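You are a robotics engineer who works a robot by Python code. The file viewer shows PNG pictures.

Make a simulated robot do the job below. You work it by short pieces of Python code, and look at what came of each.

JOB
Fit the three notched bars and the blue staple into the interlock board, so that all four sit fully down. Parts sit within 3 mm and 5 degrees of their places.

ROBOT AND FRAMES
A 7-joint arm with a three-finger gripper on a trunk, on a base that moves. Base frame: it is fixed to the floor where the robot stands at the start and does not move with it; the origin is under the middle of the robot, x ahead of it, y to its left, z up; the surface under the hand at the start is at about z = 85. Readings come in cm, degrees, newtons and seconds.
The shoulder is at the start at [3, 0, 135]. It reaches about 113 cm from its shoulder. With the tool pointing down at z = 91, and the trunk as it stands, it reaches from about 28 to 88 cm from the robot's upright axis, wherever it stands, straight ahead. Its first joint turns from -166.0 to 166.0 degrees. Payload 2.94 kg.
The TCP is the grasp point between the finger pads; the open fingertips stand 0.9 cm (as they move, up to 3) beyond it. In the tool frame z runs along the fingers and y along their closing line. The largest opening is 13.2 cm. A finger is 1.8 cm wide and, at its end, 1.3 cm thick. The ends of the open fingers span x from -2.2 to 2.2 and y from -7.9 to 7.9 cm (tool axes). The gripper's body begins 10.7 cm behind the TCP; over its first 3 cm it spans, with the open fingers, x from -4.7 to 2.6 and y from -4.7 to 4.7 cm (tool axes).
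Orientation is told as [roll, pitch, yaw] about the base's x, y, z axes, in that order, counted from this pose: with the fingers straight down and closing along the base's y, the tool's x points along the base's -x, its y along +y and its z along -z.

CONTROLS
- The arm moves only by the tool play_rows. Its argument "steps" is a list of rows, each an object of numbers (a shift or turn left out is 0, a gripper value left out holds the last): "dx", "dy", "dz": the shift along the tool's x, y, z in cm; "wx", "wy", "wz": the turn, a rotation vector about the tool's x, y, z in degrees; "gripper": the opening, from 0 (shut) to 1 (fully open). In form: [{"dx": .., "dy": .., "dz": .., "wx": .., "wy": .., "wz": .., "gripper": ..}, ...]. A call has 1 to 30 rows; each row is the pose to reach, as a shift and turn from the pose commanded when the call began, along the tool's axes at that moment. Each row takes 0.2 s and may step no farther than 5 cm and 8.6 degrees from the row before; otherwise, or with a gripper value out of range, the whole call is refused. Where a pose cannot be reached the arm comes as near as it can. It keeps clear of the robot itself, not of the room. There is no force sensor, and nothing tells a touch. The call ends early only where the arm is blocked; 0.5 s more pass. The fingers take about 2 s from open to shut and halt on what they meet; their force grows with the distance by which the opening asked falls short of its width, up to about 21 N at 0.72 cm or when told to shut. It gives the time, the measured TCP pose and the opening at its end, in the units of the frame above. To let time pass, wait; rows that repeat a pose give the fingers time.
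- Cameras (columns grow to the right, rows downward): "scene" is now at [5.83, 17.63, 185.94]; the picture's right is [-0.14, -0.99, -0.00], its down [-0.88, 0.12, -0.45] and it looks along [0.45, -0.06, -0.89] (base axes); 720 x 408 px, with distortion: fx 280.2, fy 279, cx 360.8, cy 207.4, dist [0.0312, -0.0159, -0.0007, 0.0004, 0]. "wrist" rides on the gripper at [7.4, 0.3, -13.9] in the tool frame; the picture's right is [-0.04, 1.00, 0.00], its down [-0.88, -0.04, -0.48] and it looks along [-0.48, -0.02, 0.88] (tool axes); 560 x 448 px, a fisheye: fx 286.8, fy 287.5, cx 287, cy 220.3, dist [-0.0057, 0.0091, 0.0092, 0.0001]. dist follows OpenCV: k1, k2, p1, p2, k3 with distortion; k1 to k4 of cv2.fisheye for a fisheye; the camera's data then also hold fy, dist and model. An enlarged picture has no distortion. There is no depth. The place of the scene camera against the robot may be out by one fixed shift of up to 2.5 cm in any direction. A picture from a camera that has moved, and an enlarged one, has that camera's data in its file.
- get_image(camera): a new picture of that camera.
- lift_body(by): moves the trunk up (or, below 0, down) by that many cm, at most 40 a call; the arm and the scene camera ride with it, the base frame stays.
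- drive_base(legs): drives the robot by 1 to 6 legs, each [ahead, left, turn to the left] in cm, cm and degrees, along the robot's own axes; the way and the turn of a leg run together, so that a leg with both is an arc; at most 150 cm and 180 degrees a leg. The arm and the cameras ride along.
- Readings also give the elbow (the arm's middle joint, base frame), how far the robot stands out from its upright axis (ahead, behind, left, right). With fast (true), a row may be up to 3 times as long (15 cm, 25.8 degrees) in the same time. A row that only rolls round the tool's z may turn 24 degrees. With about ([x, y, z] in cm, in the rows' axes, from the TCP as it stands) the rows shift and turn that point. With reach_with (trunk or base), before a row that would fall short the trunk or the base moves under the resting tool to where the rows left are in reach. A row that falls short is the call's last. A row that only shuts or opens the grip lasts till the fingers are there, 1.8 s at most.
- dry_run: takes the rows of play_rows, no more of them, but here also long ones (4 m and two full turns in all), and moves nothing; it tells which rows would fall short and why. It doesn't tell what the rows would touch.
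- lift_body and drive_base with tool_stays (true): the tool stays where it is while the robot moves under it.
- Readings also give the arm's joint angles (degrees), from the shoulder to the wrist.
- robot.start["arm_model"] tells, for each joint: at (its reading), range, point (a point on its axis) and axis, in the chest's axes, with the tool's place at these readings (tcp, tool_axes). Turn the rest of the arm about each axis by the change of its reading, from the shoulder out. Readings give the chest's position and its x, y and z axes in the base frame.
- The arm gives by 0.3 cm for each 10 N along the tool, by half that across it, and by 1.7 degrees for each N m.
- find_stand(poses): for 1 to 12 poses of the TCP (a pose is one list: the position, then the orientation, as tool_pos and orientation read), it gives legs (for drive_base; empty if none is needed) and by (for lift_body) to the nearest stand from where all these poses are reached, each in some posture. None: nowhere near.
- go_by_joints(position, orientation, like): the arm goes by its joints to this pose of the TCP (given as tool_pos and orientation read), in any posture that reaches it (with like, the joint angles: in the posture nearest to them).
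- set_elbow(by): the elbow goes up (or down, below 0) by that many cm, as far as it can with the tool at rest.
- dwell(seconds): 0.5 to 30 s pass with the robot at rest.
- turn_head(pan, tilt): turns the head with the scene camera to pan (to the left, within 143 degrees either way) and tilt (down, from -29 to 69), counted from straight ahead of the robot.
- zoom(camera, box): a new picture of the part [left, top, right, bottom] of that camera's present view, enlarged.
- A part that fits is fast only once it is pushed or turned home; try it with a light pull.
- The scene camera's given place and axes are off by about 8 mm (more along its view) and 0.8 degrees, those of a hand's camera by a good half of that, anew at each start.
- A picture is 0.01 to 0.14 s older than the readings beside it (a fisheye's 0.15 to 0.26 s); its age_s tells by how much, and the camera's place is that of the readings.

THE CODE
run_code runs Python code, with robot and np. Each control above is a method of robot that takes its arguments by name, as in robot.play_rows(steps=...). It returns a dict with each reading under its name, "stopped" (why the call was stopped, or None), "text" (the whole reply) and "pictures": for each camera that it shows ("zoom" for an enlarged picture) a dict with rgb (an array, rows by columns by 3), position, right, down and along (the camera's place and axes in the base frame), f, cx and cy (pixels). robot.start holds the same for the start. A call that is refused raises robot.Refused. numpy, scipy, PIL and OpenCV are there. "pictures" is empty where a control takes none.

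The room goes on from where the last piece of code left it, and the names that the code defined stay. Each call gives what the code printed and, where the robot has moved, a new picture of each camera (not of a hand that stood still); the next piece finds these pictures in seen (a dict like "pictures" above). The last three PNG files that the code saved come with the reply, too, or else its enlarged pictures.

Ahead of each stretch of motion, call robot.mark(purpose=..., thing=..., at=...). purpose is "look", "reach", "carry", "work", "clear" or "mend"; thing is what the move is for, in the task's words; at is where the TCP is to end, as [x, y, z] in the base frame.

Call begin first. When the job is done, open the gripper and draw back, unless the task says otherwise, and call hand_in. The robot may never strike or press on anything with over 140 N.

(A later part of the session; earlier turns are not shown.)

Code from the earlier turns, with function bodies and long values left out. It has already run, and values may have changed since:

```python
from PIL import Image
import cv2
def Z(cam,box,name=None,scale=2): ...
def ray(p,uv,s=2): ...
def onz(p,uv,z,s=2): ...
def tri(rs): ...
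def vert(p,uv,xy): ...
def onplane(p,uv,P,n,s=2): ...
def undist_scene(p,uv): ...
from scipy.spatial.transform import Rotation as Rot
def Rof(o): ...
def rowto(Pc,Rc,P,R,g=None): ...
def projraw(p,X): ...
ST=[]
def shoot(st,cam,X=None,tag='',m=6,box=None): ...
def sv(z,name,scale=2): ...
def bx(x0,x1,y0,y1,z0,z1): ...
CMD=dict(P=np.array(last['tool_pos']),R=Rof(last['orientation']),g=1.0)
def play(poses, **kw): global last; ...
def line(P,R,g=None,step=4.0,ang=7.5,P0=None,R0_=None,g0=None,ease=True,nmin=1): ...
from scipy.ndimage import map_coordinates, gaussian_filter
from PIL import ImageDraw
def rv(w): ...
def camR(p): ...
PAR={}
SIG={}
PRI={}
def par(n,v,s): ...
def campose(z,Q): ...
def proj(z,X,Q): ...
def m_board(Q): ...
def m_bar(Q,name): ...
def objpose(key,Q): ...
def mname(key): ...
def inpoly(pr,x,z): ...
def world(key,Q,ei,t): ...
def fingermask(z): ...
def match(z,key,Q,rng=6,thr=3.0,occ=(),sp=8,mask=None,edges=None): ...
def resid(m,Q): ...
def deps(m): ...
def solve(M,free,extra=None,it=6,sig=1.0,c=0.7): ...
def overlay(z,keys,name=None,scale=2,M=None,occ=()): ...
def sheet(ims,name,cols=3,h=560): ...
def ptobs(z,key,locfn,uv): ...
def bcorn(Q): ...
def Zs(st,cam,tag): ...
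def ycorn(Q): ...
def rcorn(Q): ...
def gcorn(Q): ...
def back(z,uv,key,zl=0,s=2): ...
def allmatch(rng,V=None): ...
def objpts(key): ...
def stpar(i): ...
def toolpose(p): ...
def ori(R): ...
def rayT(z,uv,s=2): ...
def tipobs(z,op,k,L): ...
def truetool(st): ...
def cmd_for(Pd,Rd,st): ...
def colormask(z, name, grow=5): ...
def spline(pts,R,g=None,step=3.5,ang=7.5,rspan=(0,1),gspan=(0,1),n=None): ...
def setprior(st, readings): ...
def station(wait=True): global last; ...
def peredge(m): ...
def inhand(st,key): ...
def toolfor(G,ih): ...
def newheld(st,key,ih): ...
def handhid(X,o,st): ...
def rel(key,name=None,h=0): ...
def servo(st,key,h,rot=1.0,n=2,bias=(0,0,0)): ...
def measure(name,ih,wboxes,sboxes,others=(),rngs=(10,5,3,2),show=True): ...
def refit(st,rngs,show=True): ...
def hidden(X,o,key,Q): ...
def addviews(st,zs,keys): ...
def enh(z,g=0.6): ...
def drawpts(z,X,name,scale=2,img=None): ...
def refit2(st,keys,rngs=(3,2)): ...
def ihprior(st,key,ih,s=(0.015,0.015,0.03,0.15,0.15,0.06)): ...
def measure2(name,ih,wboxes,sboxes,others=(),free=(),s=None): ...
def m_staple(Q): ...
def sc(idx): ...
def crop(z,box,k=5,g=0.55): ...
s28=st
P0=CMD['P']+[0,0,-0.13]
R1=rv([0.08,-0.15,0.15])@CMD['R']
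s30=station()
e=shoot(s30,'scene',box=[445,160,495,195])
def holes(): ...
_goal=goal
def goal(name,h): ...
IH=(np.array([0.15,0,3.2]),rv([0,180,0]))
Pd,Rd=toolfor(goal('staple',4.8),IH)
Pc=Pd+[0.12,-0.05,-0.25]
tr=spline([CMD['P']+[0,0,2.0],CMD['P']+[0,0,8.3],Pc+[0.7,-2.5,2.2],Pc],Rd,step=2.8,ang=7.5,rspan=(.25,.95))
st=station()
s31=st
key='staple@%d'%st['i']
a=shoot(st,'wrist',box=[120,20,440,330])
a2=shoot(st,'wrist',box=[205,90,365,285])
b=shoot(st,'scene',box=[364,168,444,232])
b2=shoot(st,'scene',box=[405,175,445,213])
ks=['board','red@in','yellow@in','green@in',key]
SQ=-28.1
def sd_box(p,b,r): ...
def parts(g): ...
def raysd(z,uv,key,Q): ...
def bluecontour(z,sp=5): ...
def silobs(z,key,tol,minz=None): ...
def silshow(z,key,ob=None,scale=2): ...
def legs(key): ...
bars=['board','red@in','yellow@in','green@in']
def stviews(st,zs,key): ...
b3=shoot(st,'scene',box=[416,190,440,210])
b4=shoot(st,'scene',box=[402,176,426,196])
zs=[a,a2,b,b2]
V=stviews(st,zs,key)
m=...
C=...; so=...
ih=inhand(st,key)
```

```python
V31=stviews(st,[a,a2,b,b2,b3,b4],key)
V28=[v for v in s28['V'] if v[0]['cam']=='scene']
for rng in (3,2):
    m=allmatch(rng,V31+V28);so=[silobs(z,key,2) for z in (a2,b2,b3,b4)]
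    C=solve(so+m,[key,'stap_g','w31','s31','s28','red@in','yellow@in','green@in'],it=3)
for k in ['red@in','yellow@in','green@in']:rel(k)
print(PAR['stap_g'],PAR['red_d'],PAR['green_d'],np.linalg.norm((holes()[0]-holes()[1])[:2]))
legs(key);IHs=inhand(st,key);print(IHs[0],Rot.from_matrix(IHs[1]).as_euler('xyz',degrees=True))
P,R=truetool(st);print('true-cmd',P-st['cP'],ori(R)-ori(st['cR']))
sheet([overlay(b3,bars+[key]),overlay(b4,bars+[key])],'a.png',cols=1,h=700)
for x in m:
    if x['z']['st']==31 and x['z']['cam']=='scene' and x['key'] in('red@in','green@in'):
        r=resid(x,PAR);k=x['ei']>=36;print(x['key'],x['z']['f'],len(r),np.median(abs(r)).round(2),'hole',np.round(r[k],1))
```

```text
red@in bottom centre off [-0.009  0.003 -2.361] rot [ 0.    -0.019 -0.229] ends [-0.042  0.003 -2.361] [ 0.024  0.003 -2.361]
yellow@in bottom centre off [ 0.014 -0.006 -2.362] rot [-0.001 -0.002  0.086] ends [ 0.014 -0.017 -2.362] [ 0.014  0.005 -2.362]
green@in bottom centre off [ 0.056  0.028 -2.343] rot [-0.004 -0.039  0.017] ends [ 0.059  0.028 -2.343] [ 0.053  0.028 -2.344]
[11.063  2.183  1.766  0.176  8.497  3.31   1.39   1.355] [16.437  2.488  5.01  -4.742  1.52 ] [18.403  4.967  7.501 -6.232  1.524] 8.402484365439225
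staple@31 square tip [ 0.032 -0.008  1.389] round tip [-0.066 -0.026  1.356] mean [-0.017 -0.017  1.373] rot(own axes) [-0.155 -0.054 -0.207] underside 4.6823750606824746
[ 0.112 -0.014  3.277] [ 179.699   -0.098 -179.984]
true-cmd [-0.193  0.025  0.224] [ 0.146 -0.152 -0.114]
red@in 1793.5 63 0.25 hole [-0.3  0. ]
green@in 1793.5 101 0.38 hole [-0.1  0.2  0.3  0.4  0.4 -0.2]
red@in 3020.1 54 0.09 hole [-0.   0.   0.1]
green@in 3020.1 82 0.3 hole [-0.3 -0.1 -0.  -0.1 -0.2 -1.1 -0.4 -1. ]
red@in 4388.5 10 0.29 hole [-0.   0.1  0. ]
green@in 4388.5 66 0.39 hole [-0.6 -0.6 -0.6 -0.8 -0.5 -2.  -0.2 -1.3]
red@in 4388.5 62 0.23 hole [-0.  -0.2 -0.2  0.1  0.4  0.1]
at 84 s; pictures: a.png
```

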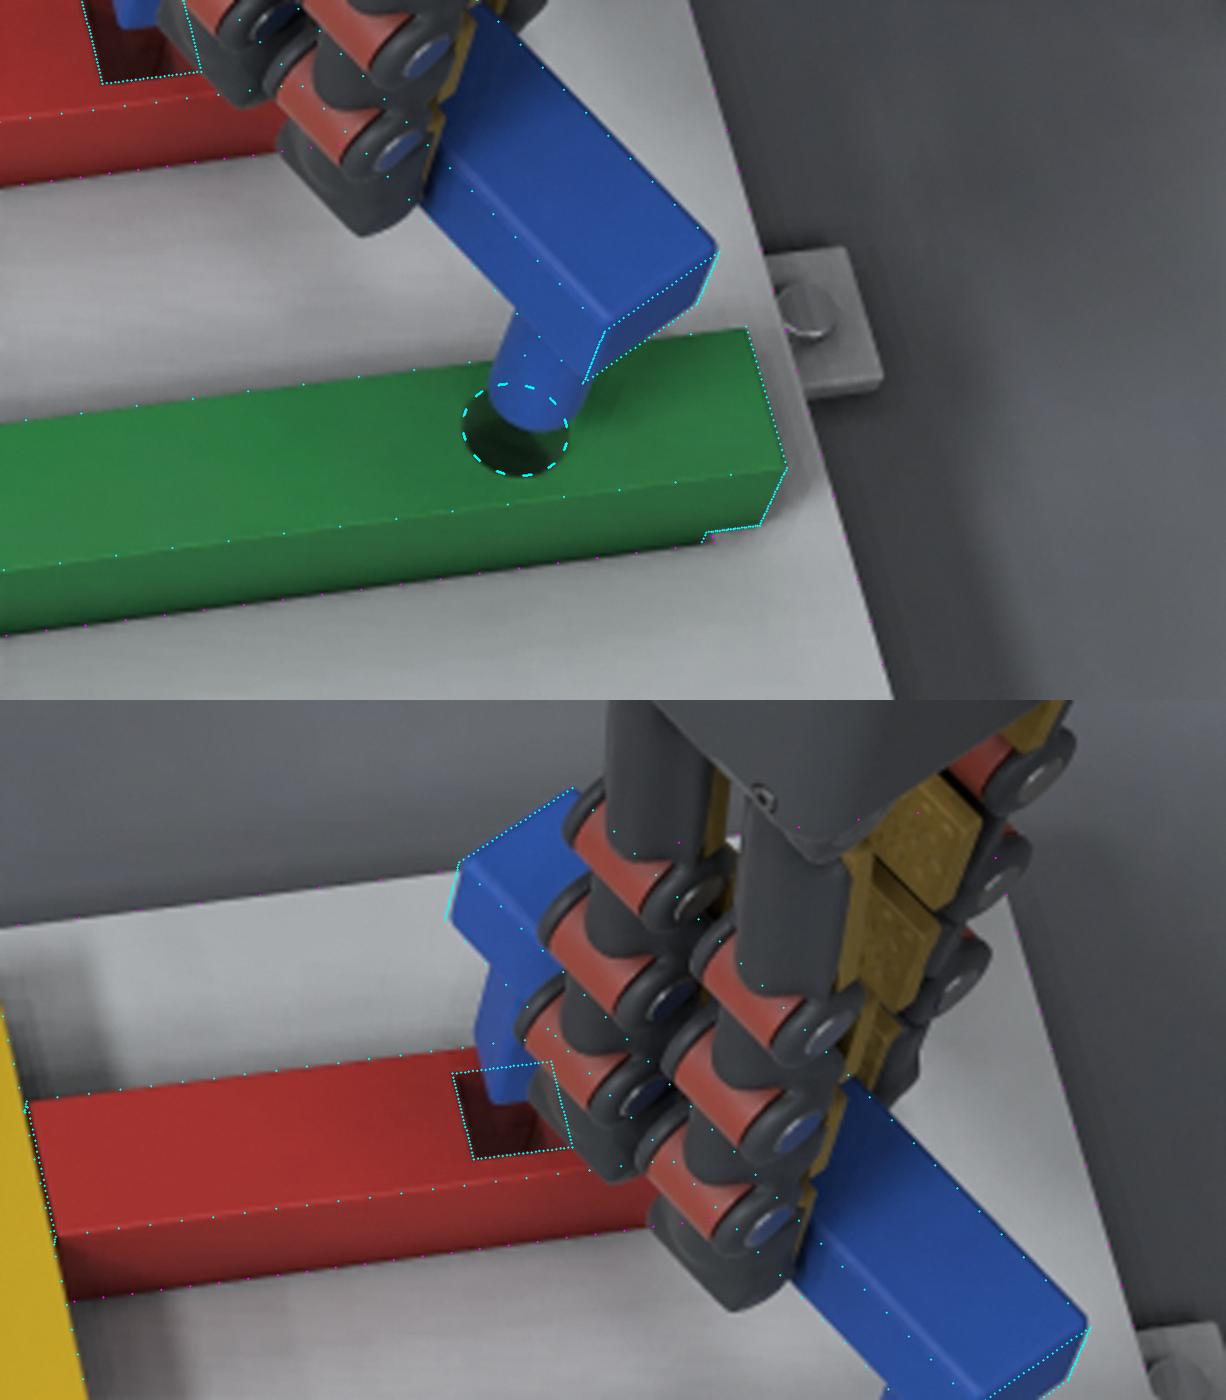

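```python
def stapletarget(leg,off,pitch):
    g=PAR['stap_g'];G=goal('staple',0);Rg=G[1]@rv([0,-pitch,0]);h=holes()[0 if leg=='sq' else 1]
    return h+np.array(off)-Rg@[(1 if leg=='sq' else -1)*g[4]/2,0,-g[5]],Rg
def measureS(ih):
    st=station();key='staple@%d'%st['i'];newheld(st,key,ih);SIG['w%d'%st['i']][:3]=0.1
    zs=[shoot(st,'wrist',box=[120,20,440,330]),shoot(st,'wrist',box=[205,90,365,285]),shoot(st,'scene',box=[364,168,444,232]),shoot(st,'scene',box=[403,177,443,215])]
    V=stviews(st,zs,key);pr=ihprior(st,key,ih,s=(.03,.02,.04,.3,.3,.1));wi='w%d'%st['i'];si='s%d'%st['i']
    for rng in (8,4,2):
        m=allmatch(rng,V);solve(m+[pr],[wi,si,key],it=3,c=max(.7,rng/3))
    for tol in (5,2):
        m=allmatch(2,V);so=[silobs(z,key,tol,minz=89.8) for z in (zs[1],zs[3])];solve(so+m+[pr],[key,wi,si,'green@in','red@in'],it=3,c=max(.7,tol/3))
    print([(len(o['uv']),round(float(np.median(abs(o['fn'](PAR)))),2)) for o in so]);rel('red@in');rel('green@in')
    legs(key);i2=inhand(st,key);print('inhand',i2[0],Rot.from_matrix(i2[1]).as_euler('xyz',degrees=True))
    P,R=truetool(st);print('true-cmd',P-st['cP'],ori(R)-ori(st['cR']))
    st['zs']=zs;st['key']=key;sv(zs[3],'a.png');silshow(zs[3],key).save('b.png');return st,key
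Pd,Rd=toolfor(stapletarget('rd',[-0.015,-0.005,0.22],2.0),IHs);Pc,Rc=cmd_for(Pd,Rd,s31)
print(Pc-CMD['P'],Rot.from_matrix(Rc@CMD['R'].T).as_rotvec(degrees=True))
robot.mark(purpose='carry',thing='blue staple',at=[63.15,12.3,93.05])
play(line(Pc,Rc,nmin=3))
st,key=measureS(IHs)
```

```text
[-0.148 -0.089 -0.992] [ 1.061 -1.639  0.21 ]
t 85.6 pos [63.07, 12.13, 96.63] ori [0.2, -1.7, 28.5] open 2.18 stopped None | cmd [63.137 12.18  96.515] j [10.4, 28.3, 37.0, 91.8, 3.6, 21.5, -41.9] chest [7.67, 21.14, 134.96]
station 32 [63.017 12.291 96.808] [ 0.207 -1.704 28.409] open 2.18 t 86.1
[(162, 0.12), (72, 0.13)]
red@in bottom centre off [-0.014  0.025 -2.361] rot [ 0.    -0.005 -0.283] ends [-0.055  0.025 -2.361] [ 0.026  0.025 -2.361]
green@in bottom centre off [ 0.058  0.025 -2.349] rot [ 0.001 -0.01   0.042] ends [ 0.065  0.025 -2.349] [ 0.051  0.025 -2.348]
staple@32 square tip [ 0.082 -0.025  0.54 ] round tip [-0.025 -0.022  0.274] mean [ 0.029 -0.024  0.407] rot(own axes) [-0.021 -1.669 -0.364] underside 3.715382002958009
inhand [ 0.114 -0.014  3.269] [ 179.706   -0.115 -179.981]
true-cmd [-0.155  0.016  0.24 ] [ 0.126  0.163 -0.276]
at 86 s; pictures: scene, wrist, a.png, b.png
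```

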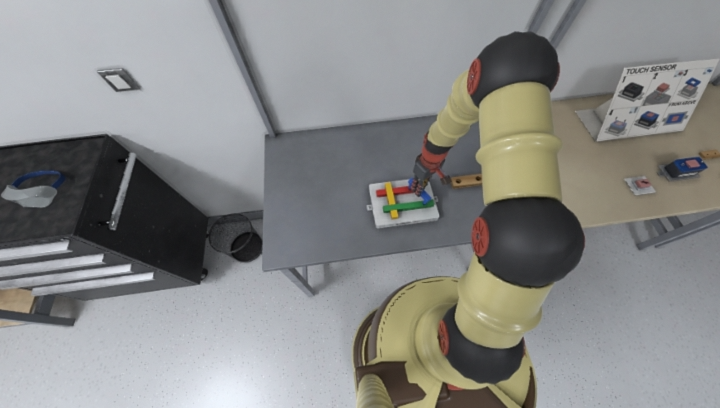

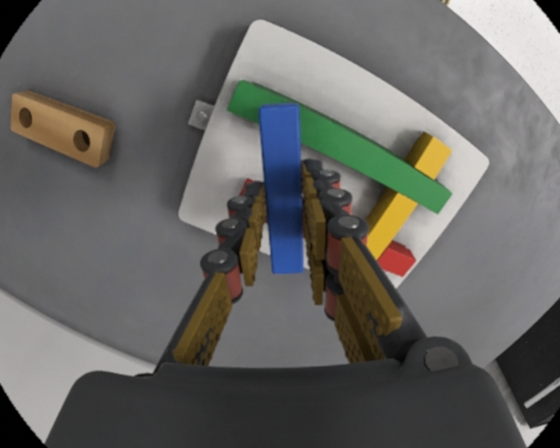

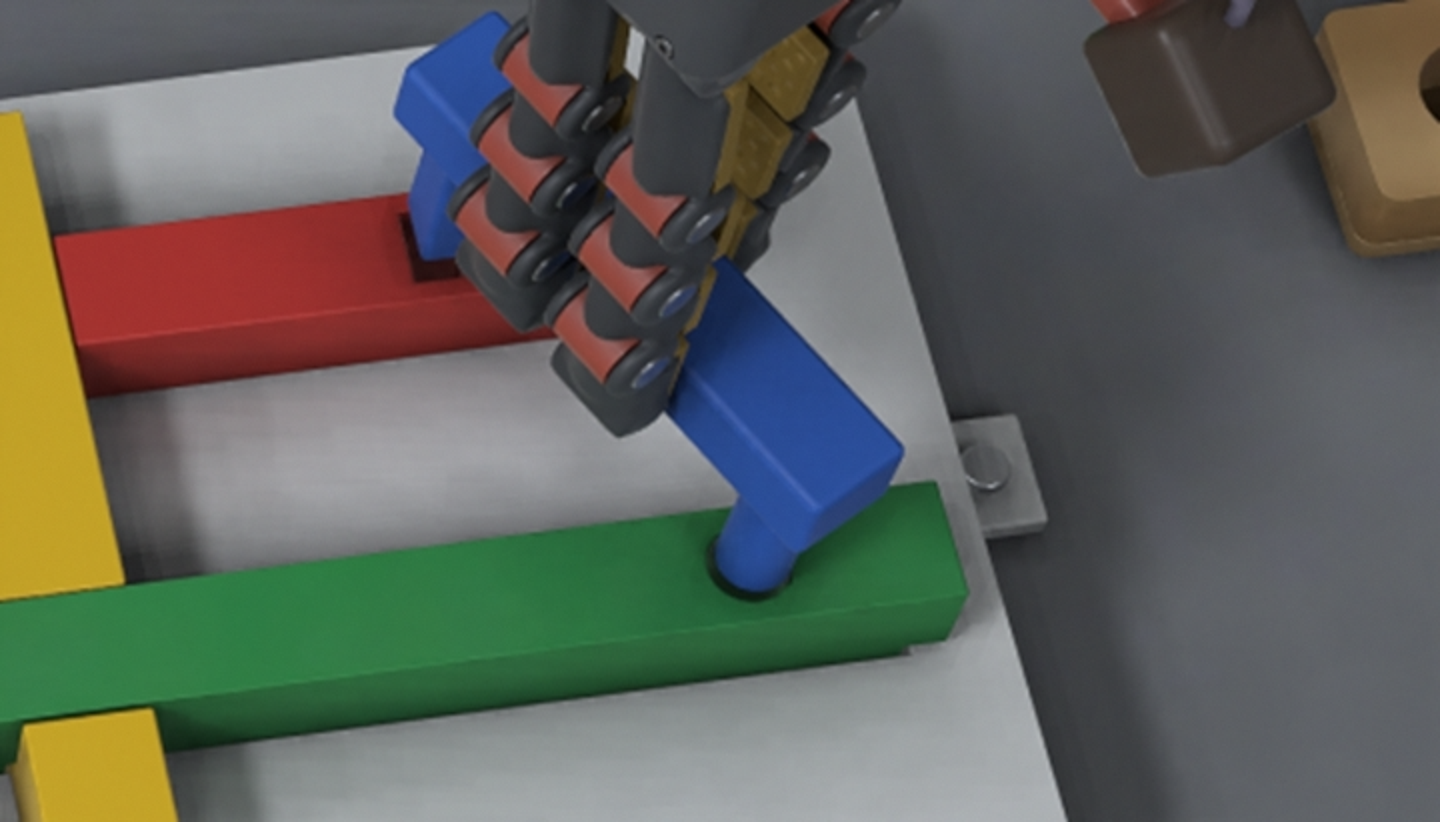

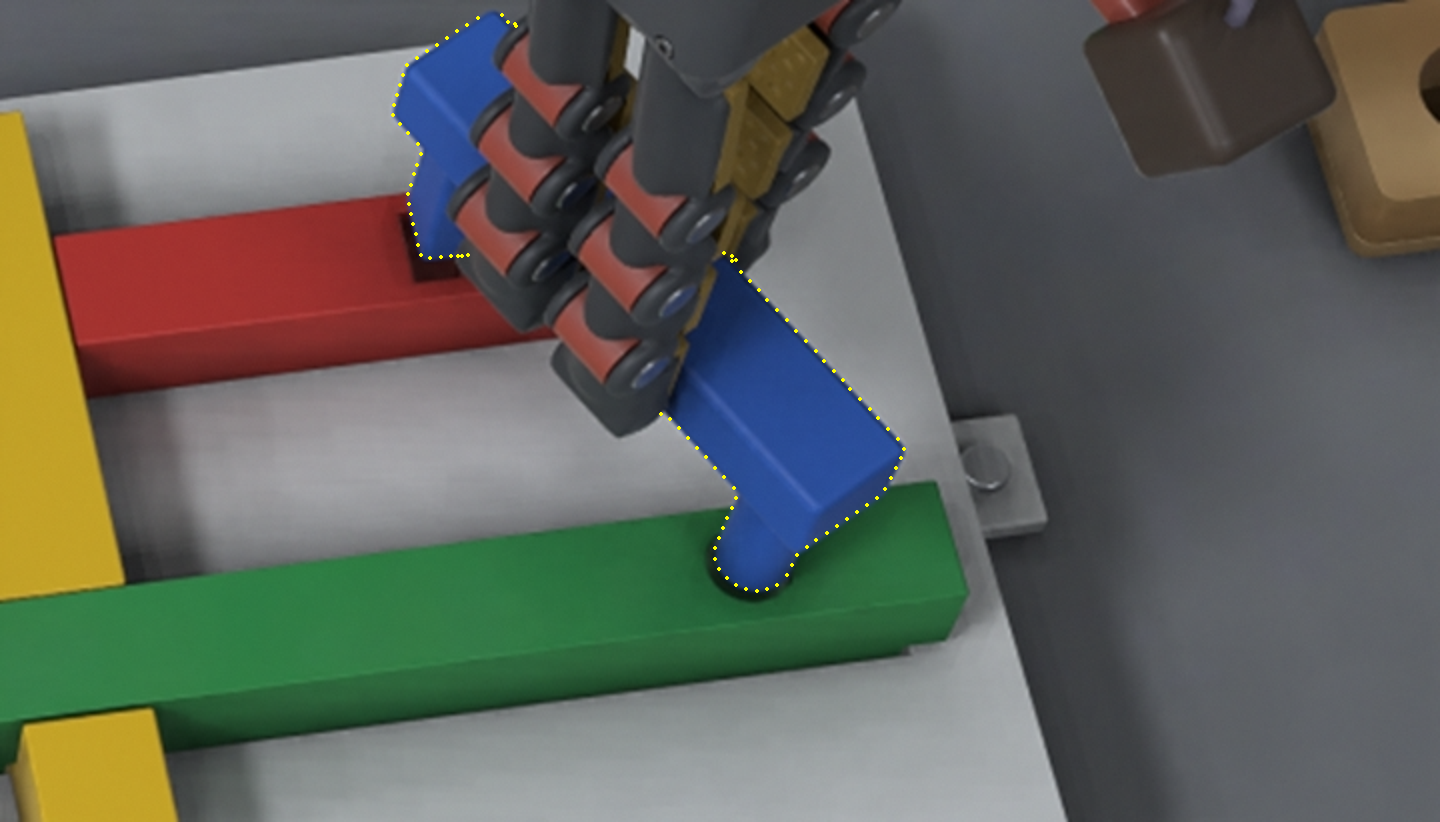

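```python
P0=CMD['P']+[0.005,0.02,0]
play([(P0+[0,0,-0.2],CMD['R'],None),(P0+[0,0,-0.42],CMD['R'],None),(P0+[-0.08,0,-0.44],CMD['R'],None)])
st,key=measureS(IHs)
```

```text
t 87.0 pos [62.85, 12.25, 96.33] ori [0.2, -1.7, 28.4] open 2.18 stopped None | cmd [63.062 12.2   96.075] j [10.5, 28.6, 37.3, 91.7, 3.7, 21.0, -42.2] chest [7.68, 21.15, 134.96]
station 33 [62.869 12.297 96.359] [ 0.231 -1.705 28.356] open 2.18 t 87.5
[(160, 0.11), (59, 0.16)]
red@in bottom centre off [-0.009  0.063 -2.362] rot [-0.001 -0.005 -0.237] ends [-0.043  0.063 -2.362] [ 0.025  0.063 -2.362]
green@in bottom centre off [ 0.023  0.005 -2.35 ] rot [ 0.002 -0.006 -0.224] ends [-0.013  0.005 -2.35 ] [ 0.059  0.005 -2.349]
staple@33 square tip [-0.048 -0.075  0.064] round tip [-0.083 -0.011 -0.194] mean [-0.066 -0.043 -0.065] rot(own axes) [ 0.052 -1.613 -0.494] underside 3.2431760767104976
inhand [ 0.114 -0.012  3.266] [ 179.791   -0.121 -179.977]
true-cmd [-0.194 -0.017  0.203] [ 0.117  0.212 -0.29 ]
at 88 s; pictures: scene, wrist, a.png, b.png
```

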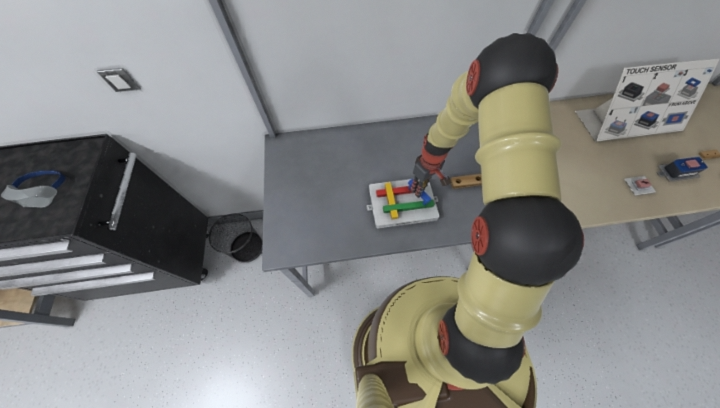

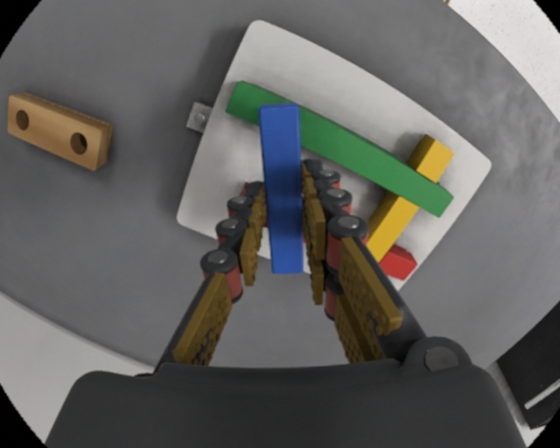

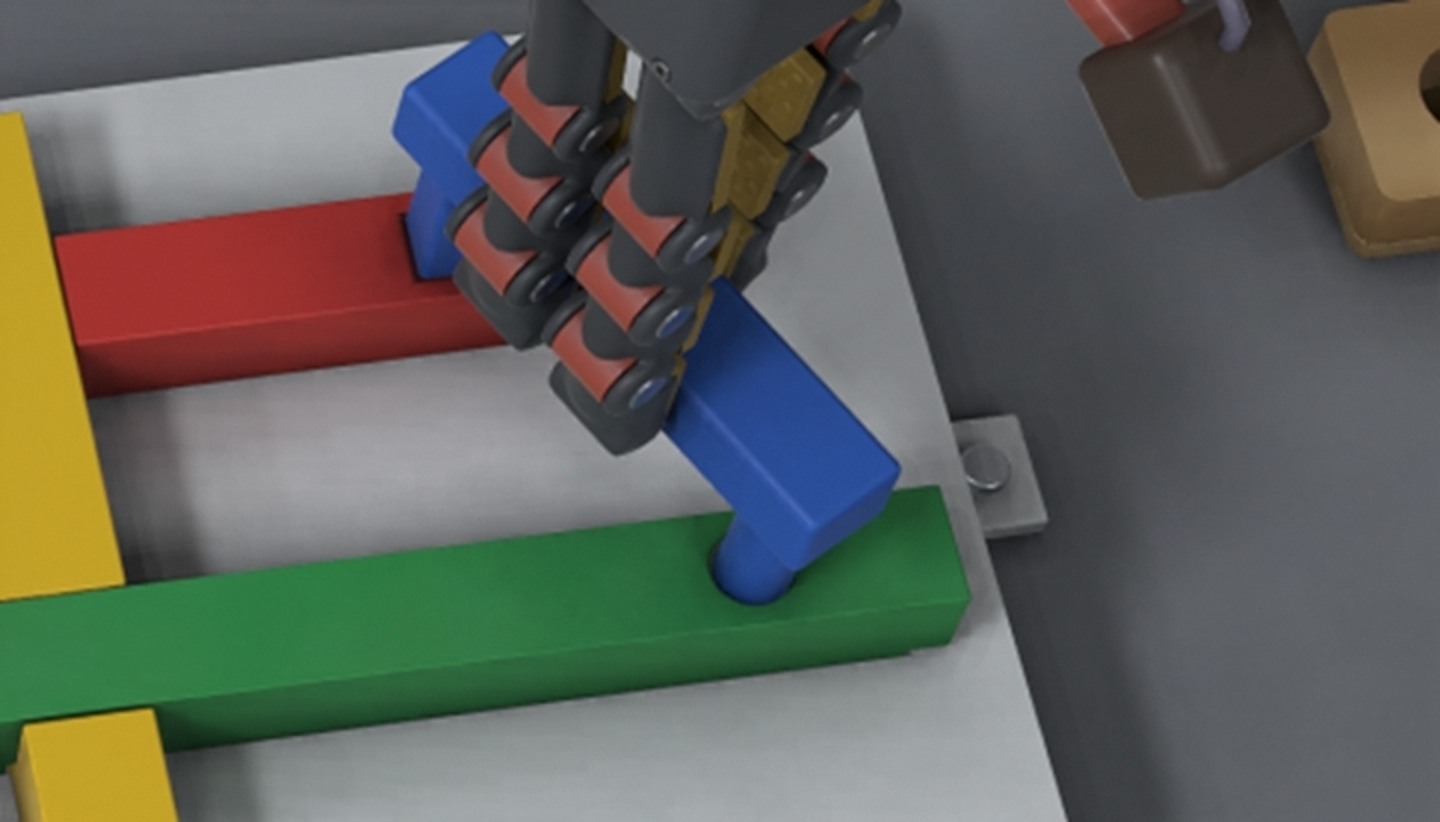

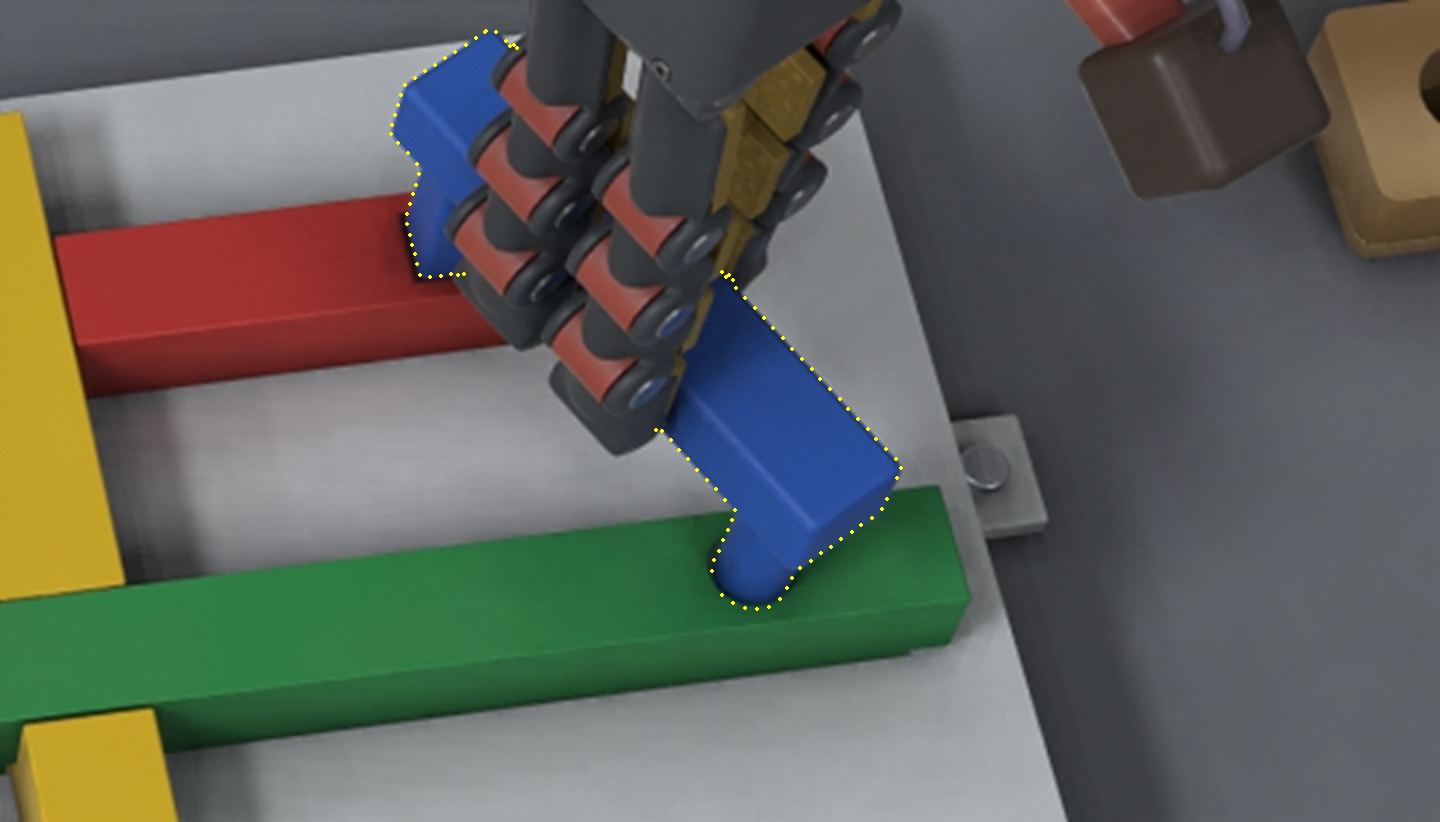

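```python
P,R=objpose('red@in',PAR);PAR['red@in'][1]-=0.055;PRI['red@in']=PAR['red@in'].copy();SIG['red@in'][:2]=0.02
legs(key)
robot.mark(purpose='work',thing='blue staple',at=[63.15,12.3,93.05])
P0=CMD['P']+[0.025,0.025,0]
play([(P0+[0,0,-dz],CMD['R'],None) for dz in (0.08,0.3,0.6)])
st,key=measureS(IHs)
```

```text
staple@33 square tip [-0.047 -0.02   0.064] round tip [-0.083 -0.011 -0.194] mean [-0.065 -0.015 -0.065] rot(own axes) [ 0.057 -1.613 -0.168] underside 3.2431760767104976
t 88.6 pos [62.97, 12.41, 95.71] ori [0.2, -1.7, 28.4] open 2.18 stopped None | cmd [63.087 12.225 95.475] j [10.3, 29.2, 37.4, 91.3, 3.6, 20.6, -41.9] chest [7.67, 21.14, 134.97]
station 34 [62.926 12.375 95.674] [ 0.216 -1.716 28.408] open 2.18 t 89.1
[(159, 0.13), (51, 0.11)]
red@in bottom centre off [-0.01   0.03  -2.366] rot [-0.005 -0.01  -0.28 ] ends [-0.05   0.03  -2.365] [ 0.03   0.03  -2.367]
green@in bottom centre off [ 0.019  0.011 -2.348] rot [ 0.002 -0.008 -0.258] ends [-0.023  0.011 -2.349] [ 0.06   0.011 -2.348]
staple@34 square tip [-0.003  0.043 -0.536] round tip [-0.033  0.065 -0.799] mean [-0.018  0.054 -0.667] rot(own axes) [-0.051 -1.612 -0.228] underside 2.6412505549630225
inhand [ 0.114 -0.014  3.268] [ 179.695   -0.124 -179.977]
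true-cmd [-0.184  0.05   0.202] [ 0.107  0.21  -0.266]
at 89 s; pictures: scene, wrist, a.png, b.png
```

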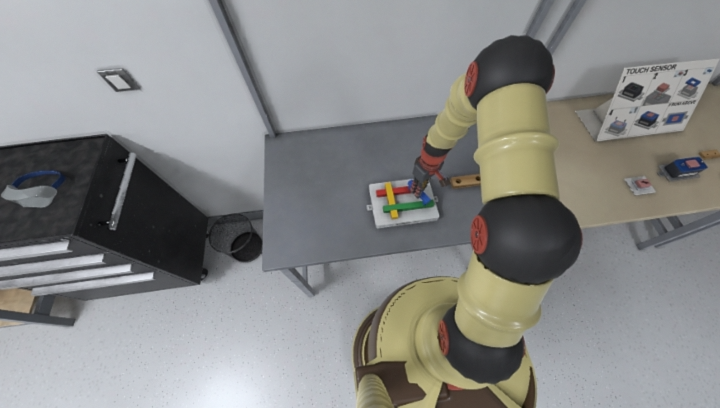

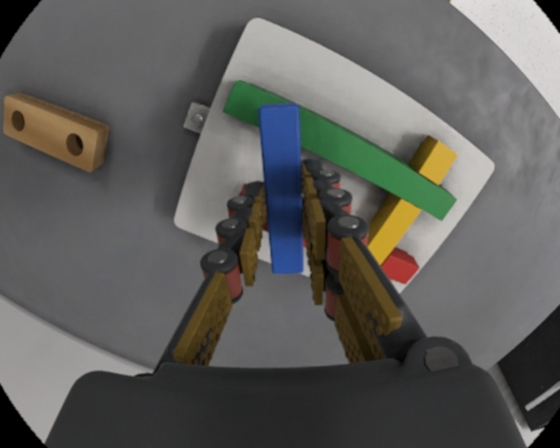

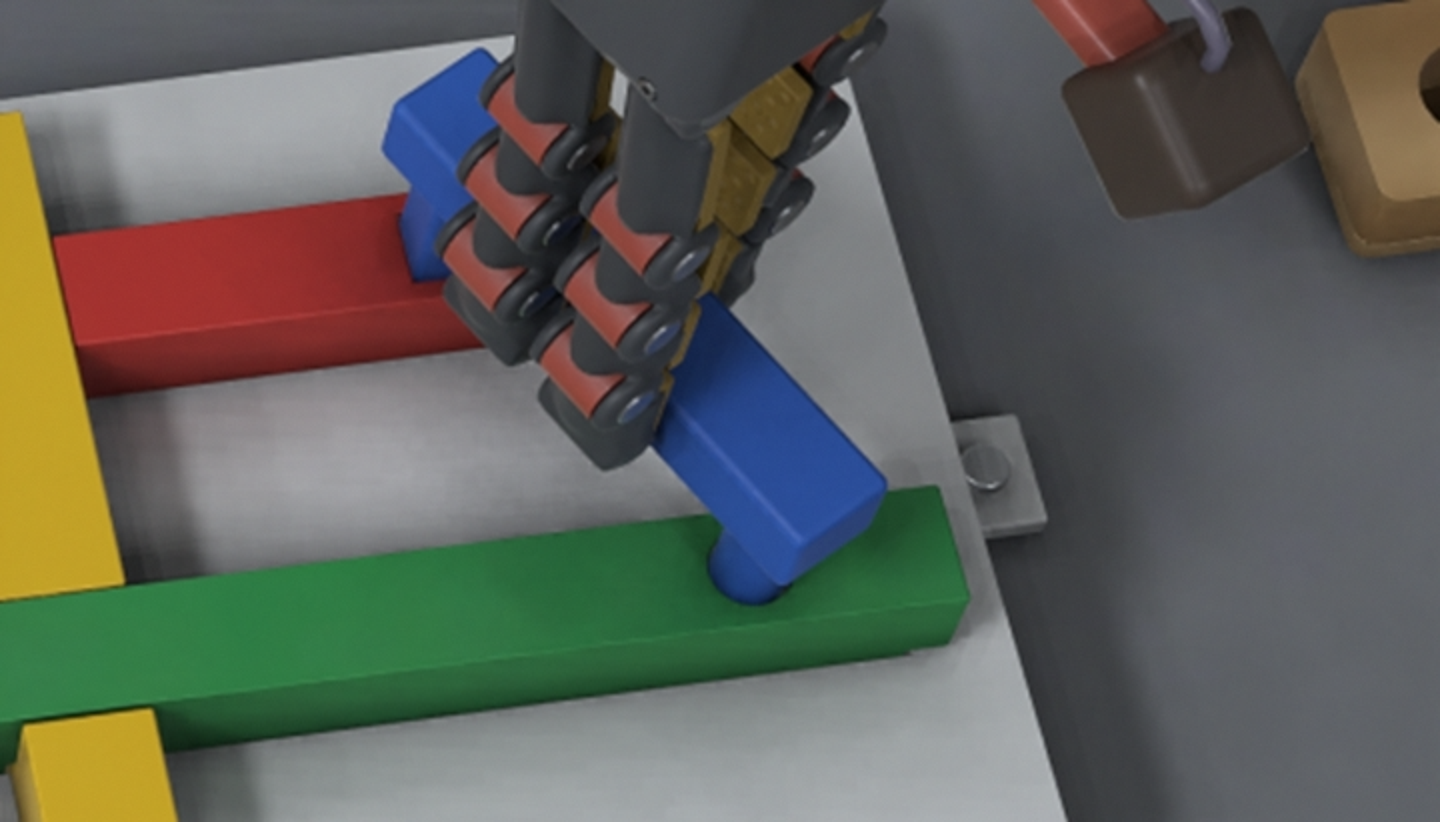

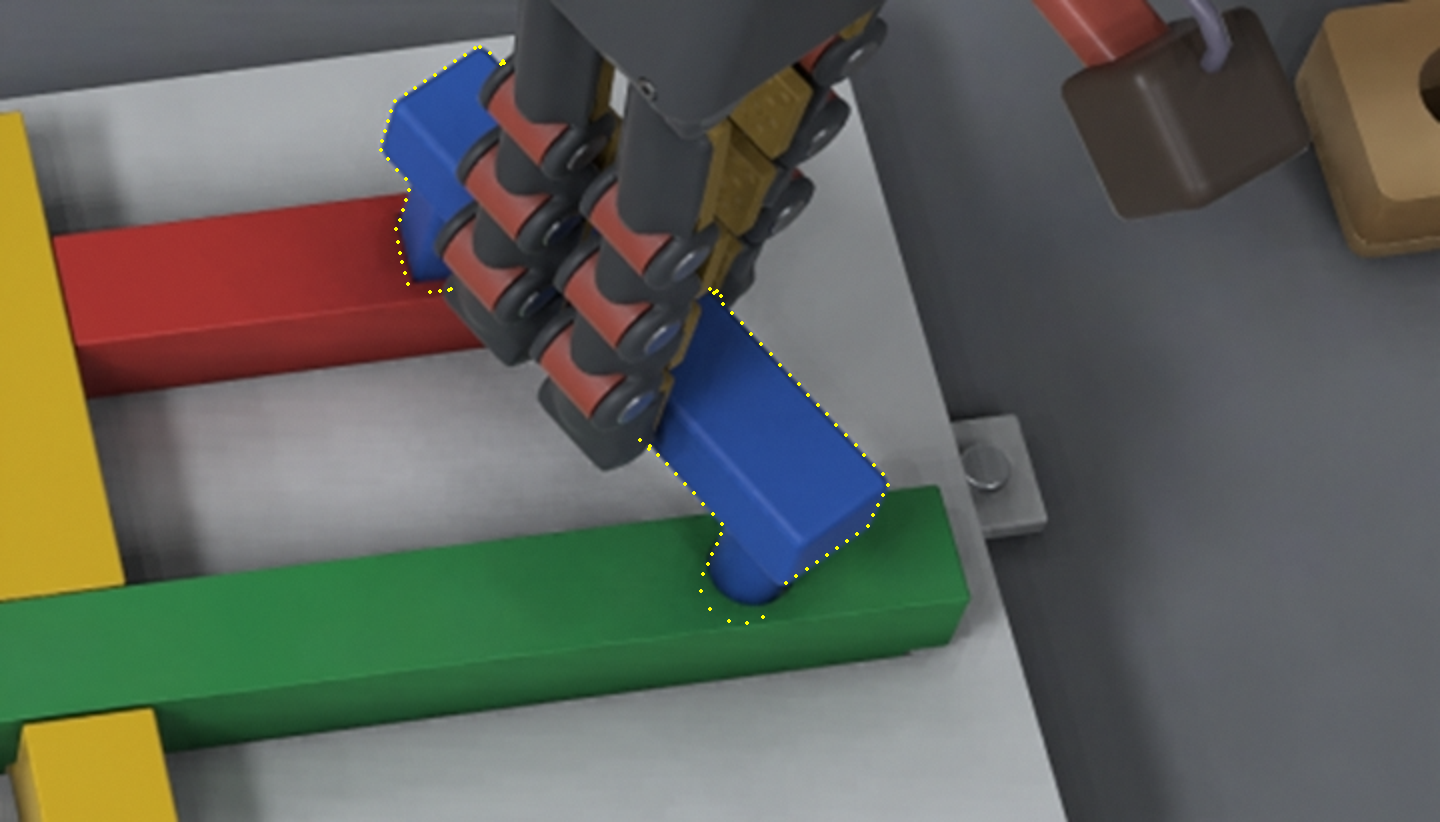

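```python
s34=st
robot.mark(purpose='work',thing='blue staple',at=[63.15,12.3,93.05])
tr=[]
def stc(h,pitch):
    G=goal('staple',0);Rg=G[1]@rv([0,-pitch,0]);ll=PAR['stap_g'][5]
    piv=np.array([0,0,-(h+ll)/2]);P=G[0]+[0,0,h]+G[1]@piv-Rg@piv
    return cmd_for(*toolfor((P,Rg),IHs),s34)
for h,p in((2.35,1.1),(1.95,0.6),(1.5,0.2),(1.0,0.15),(0.5,0.15),(0.05,0.15),(-0.3,0.15)):
    Pc,Rc=stc(h,p);tr.append((Pc,Rc,None));print(Pc,ori(Rc))
play(tr)
st,key=measureS(IHs)
```

```text
[63.168 12.198 95.192] [ 0.197 -1.409 28.817]
[63.217 12.224 94.792] [ 0.199 -0.909 28.817]
[63.254 12.244 94.342] [ 0.201 -0.509 28.817]
[63.259 12.247 93.842] [ 0.201 -0.459 28.817]
[63.259 12.247 93.342] [ 0.201 -0.459 28.817]
[63.26  12.247 92.892] [ 0.201 -0.459 28.817]
[63.26  12.248 92.542] [ 0.201 -0.459 28.817]
t 90.9 pos [63.12, 12.24, 93.02] ori [0.3, -0.3, 29.0] open 2.18 stopped None | cmd [63.26  12.248 92.542] j [9.8, 33.8, 36.0, 89.6, 1.4, 20.3, -39.8] chest [7.61, 21.15, 134.96]
station 35 [63.154 12.291 93.07 ] [ 0.293 -0.329 28.912] open 2.18 t 91.4
[(158, 0.26), (43, 0.21)]
red@in bottom centre off [ 0.008  0.038 -2.358] rot [-0.008  0.    -0.059] ends [-0.001  0.038 -2.356] [ 0.016  0.038 -2.359]
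green@in bottom centre off [ 0.055 -0.025 -2.349] rot [-0.001 -0.01  -0.022] ends [ 0.051 -0.025 -2.349] [ 0.058 -0.025 -2.349]
staple@35 square tip [ 0.011  0.037 -3.245] round tip [-0.009  0.029 -3.255] mean [ 0.001  0.033 -3.25 ] rot(own axes) [ 0.032  0.032 -0.017] underside 0.059315413065263556
inhand [ 0.112 -0.019  3.277] [179.657  -0.377 179.982]
true-cmd [-0.137  0.069  0.565] [0.173 0.114 0.026]
at 91 s; pictures: scene, wrist, a.png, b.png
```

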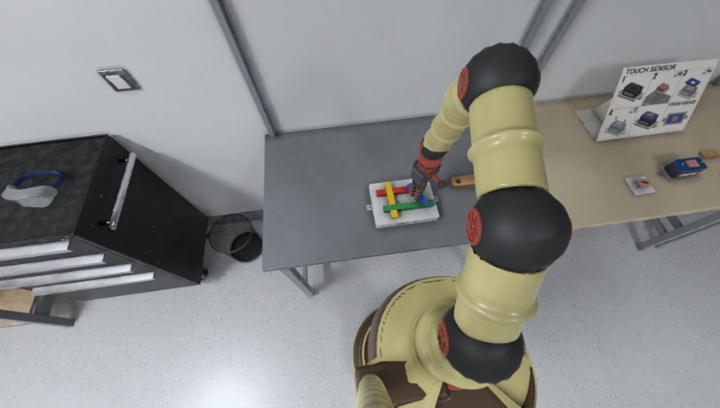

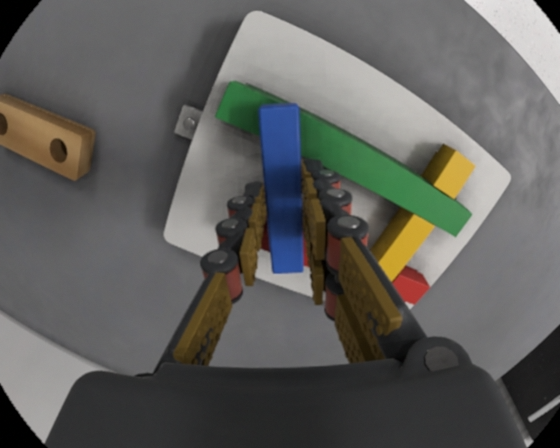

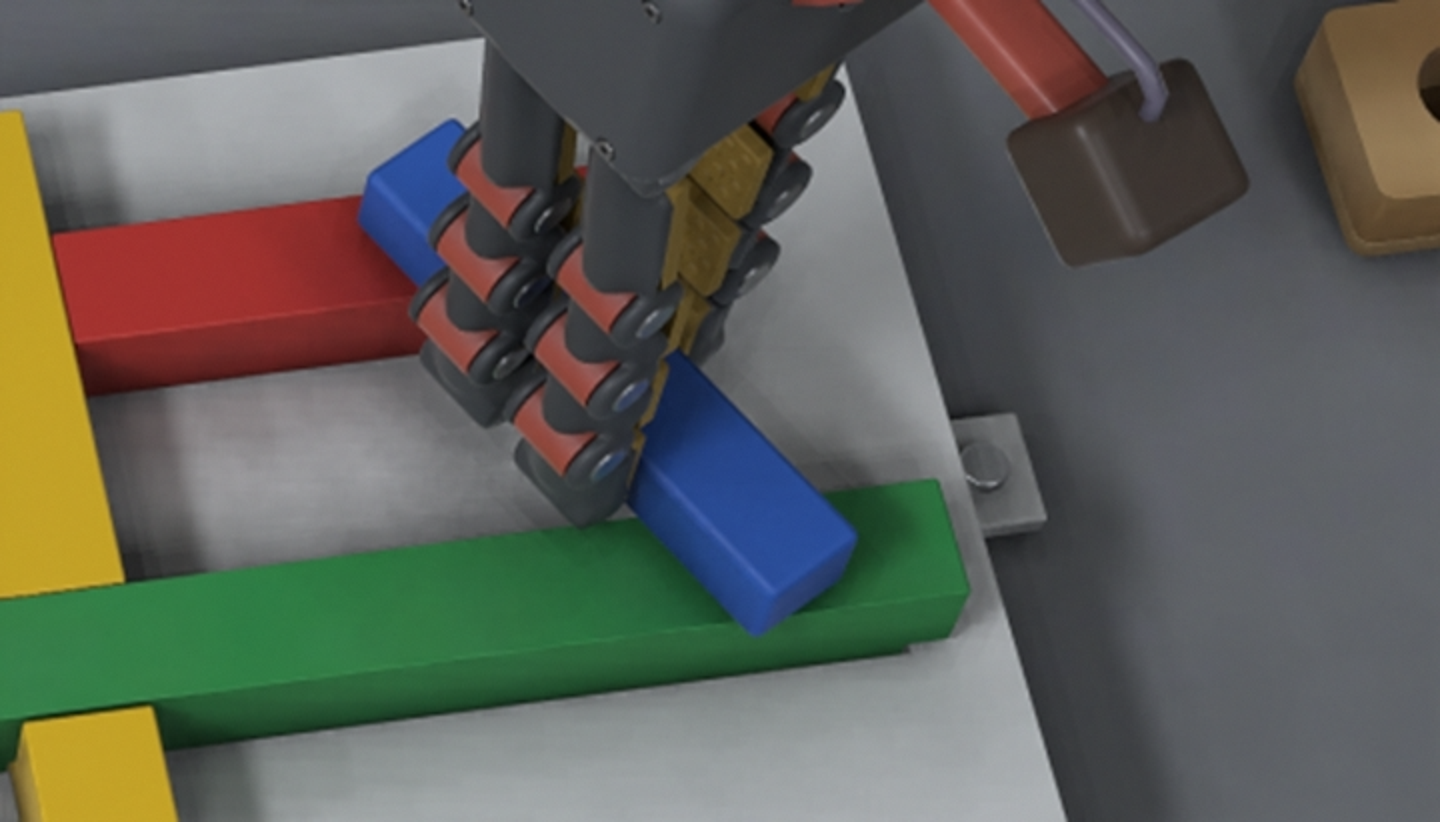

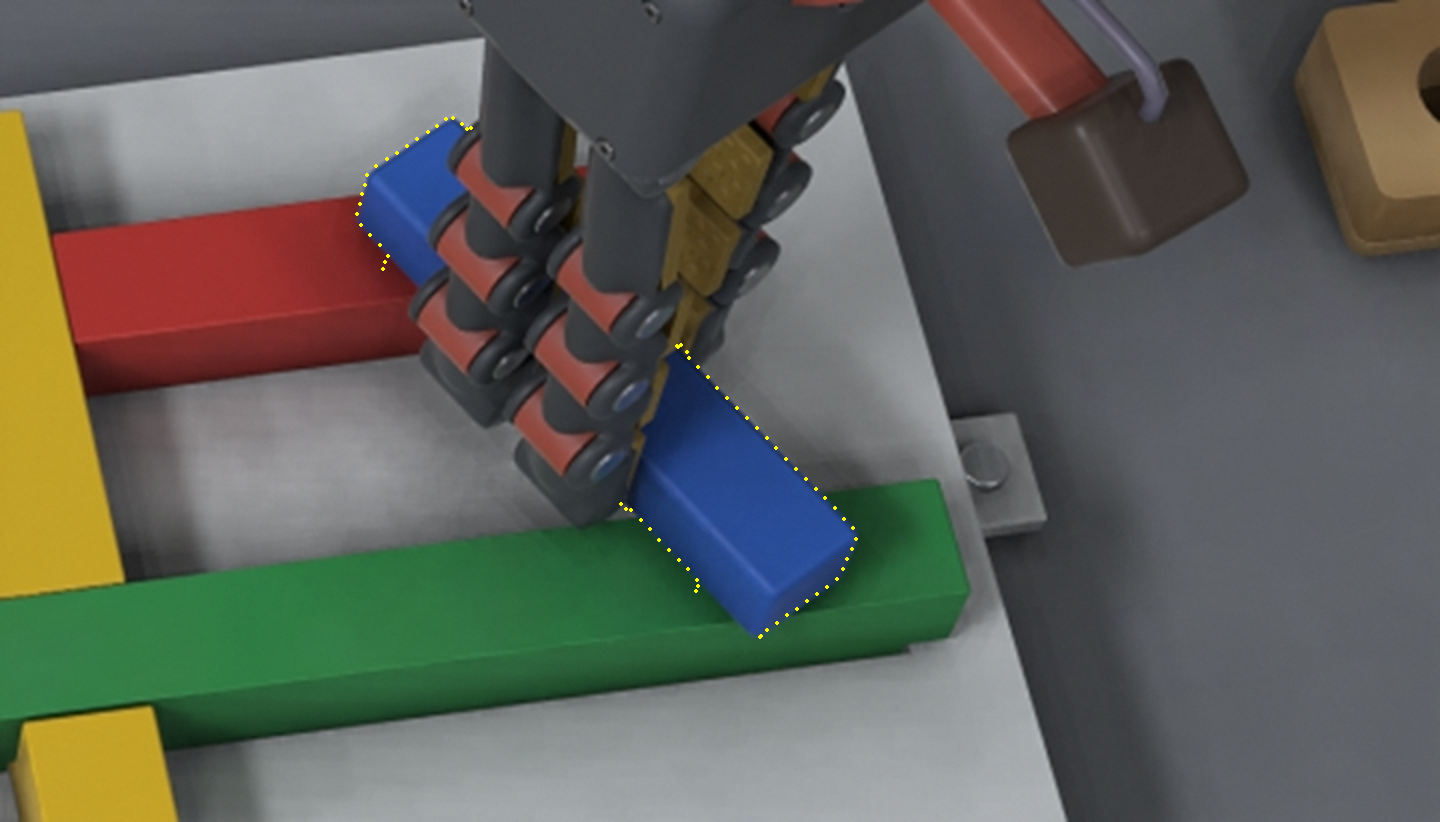

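```python
s35=st
robot.mark(purpose='work',thing='blue staple',at=[63.15,12.3,93.1])
P0=CMD['P'].copy();R1=CMD['R']
play([(P0+[0,0,dz],R1,None) for dz in (-0.25,-0.3,0.1,0.52)])
st,key=measureS(inhand(s35,s35['key']))
```

```text
t 92.6 pos [63.01, 12.16, 93.38] ori [0.1, -0.8, 28.8] open 2.18 stopped None | cmd [63.26  12.248 93.062] j [10.0, 33.2, 36.2, 90.2, 2.0, 19.8, -40.6] chest [7.75, 21.16, 134.92]
station 36 [63.056 12.253 93.361] [ 0.168 -0.776 28.812] open 2.18 t 93.1
[(157, 0.23), (46, 0.13)]
red@in bottom centre off [ 0.008  0.039 -2.358] rot [-0.008 -0.    -0.062] ends [-0.001  0.039 -2.357] [ 0.017  0.039 -2.359]
green@in bottom centre off [ 0.064 -0.025 -2.353] rot [-0.001 -0.006  0.006] ends [ 0.064 -0.025 -2.353] [ 0.063 -0.025 -2.353]
staple@36 square tip [ 0.014 -0.017 -3.005] round tip [-0.02  -0.02  -3.047] mean [-0.003 -0.019 -3.026] rot(own axes) [-0.139 -0.207 -0.092] underside 0.2838654119772457
inhand [ 0.111 -0.019  3.275] [179.646  -0.522 179.977]
true-cmd [-0.175  0.017  0.267] [ 0.014 -0.271 -0.005]
at 93 s; pictures: scene, wrist, a.png, b.png
```

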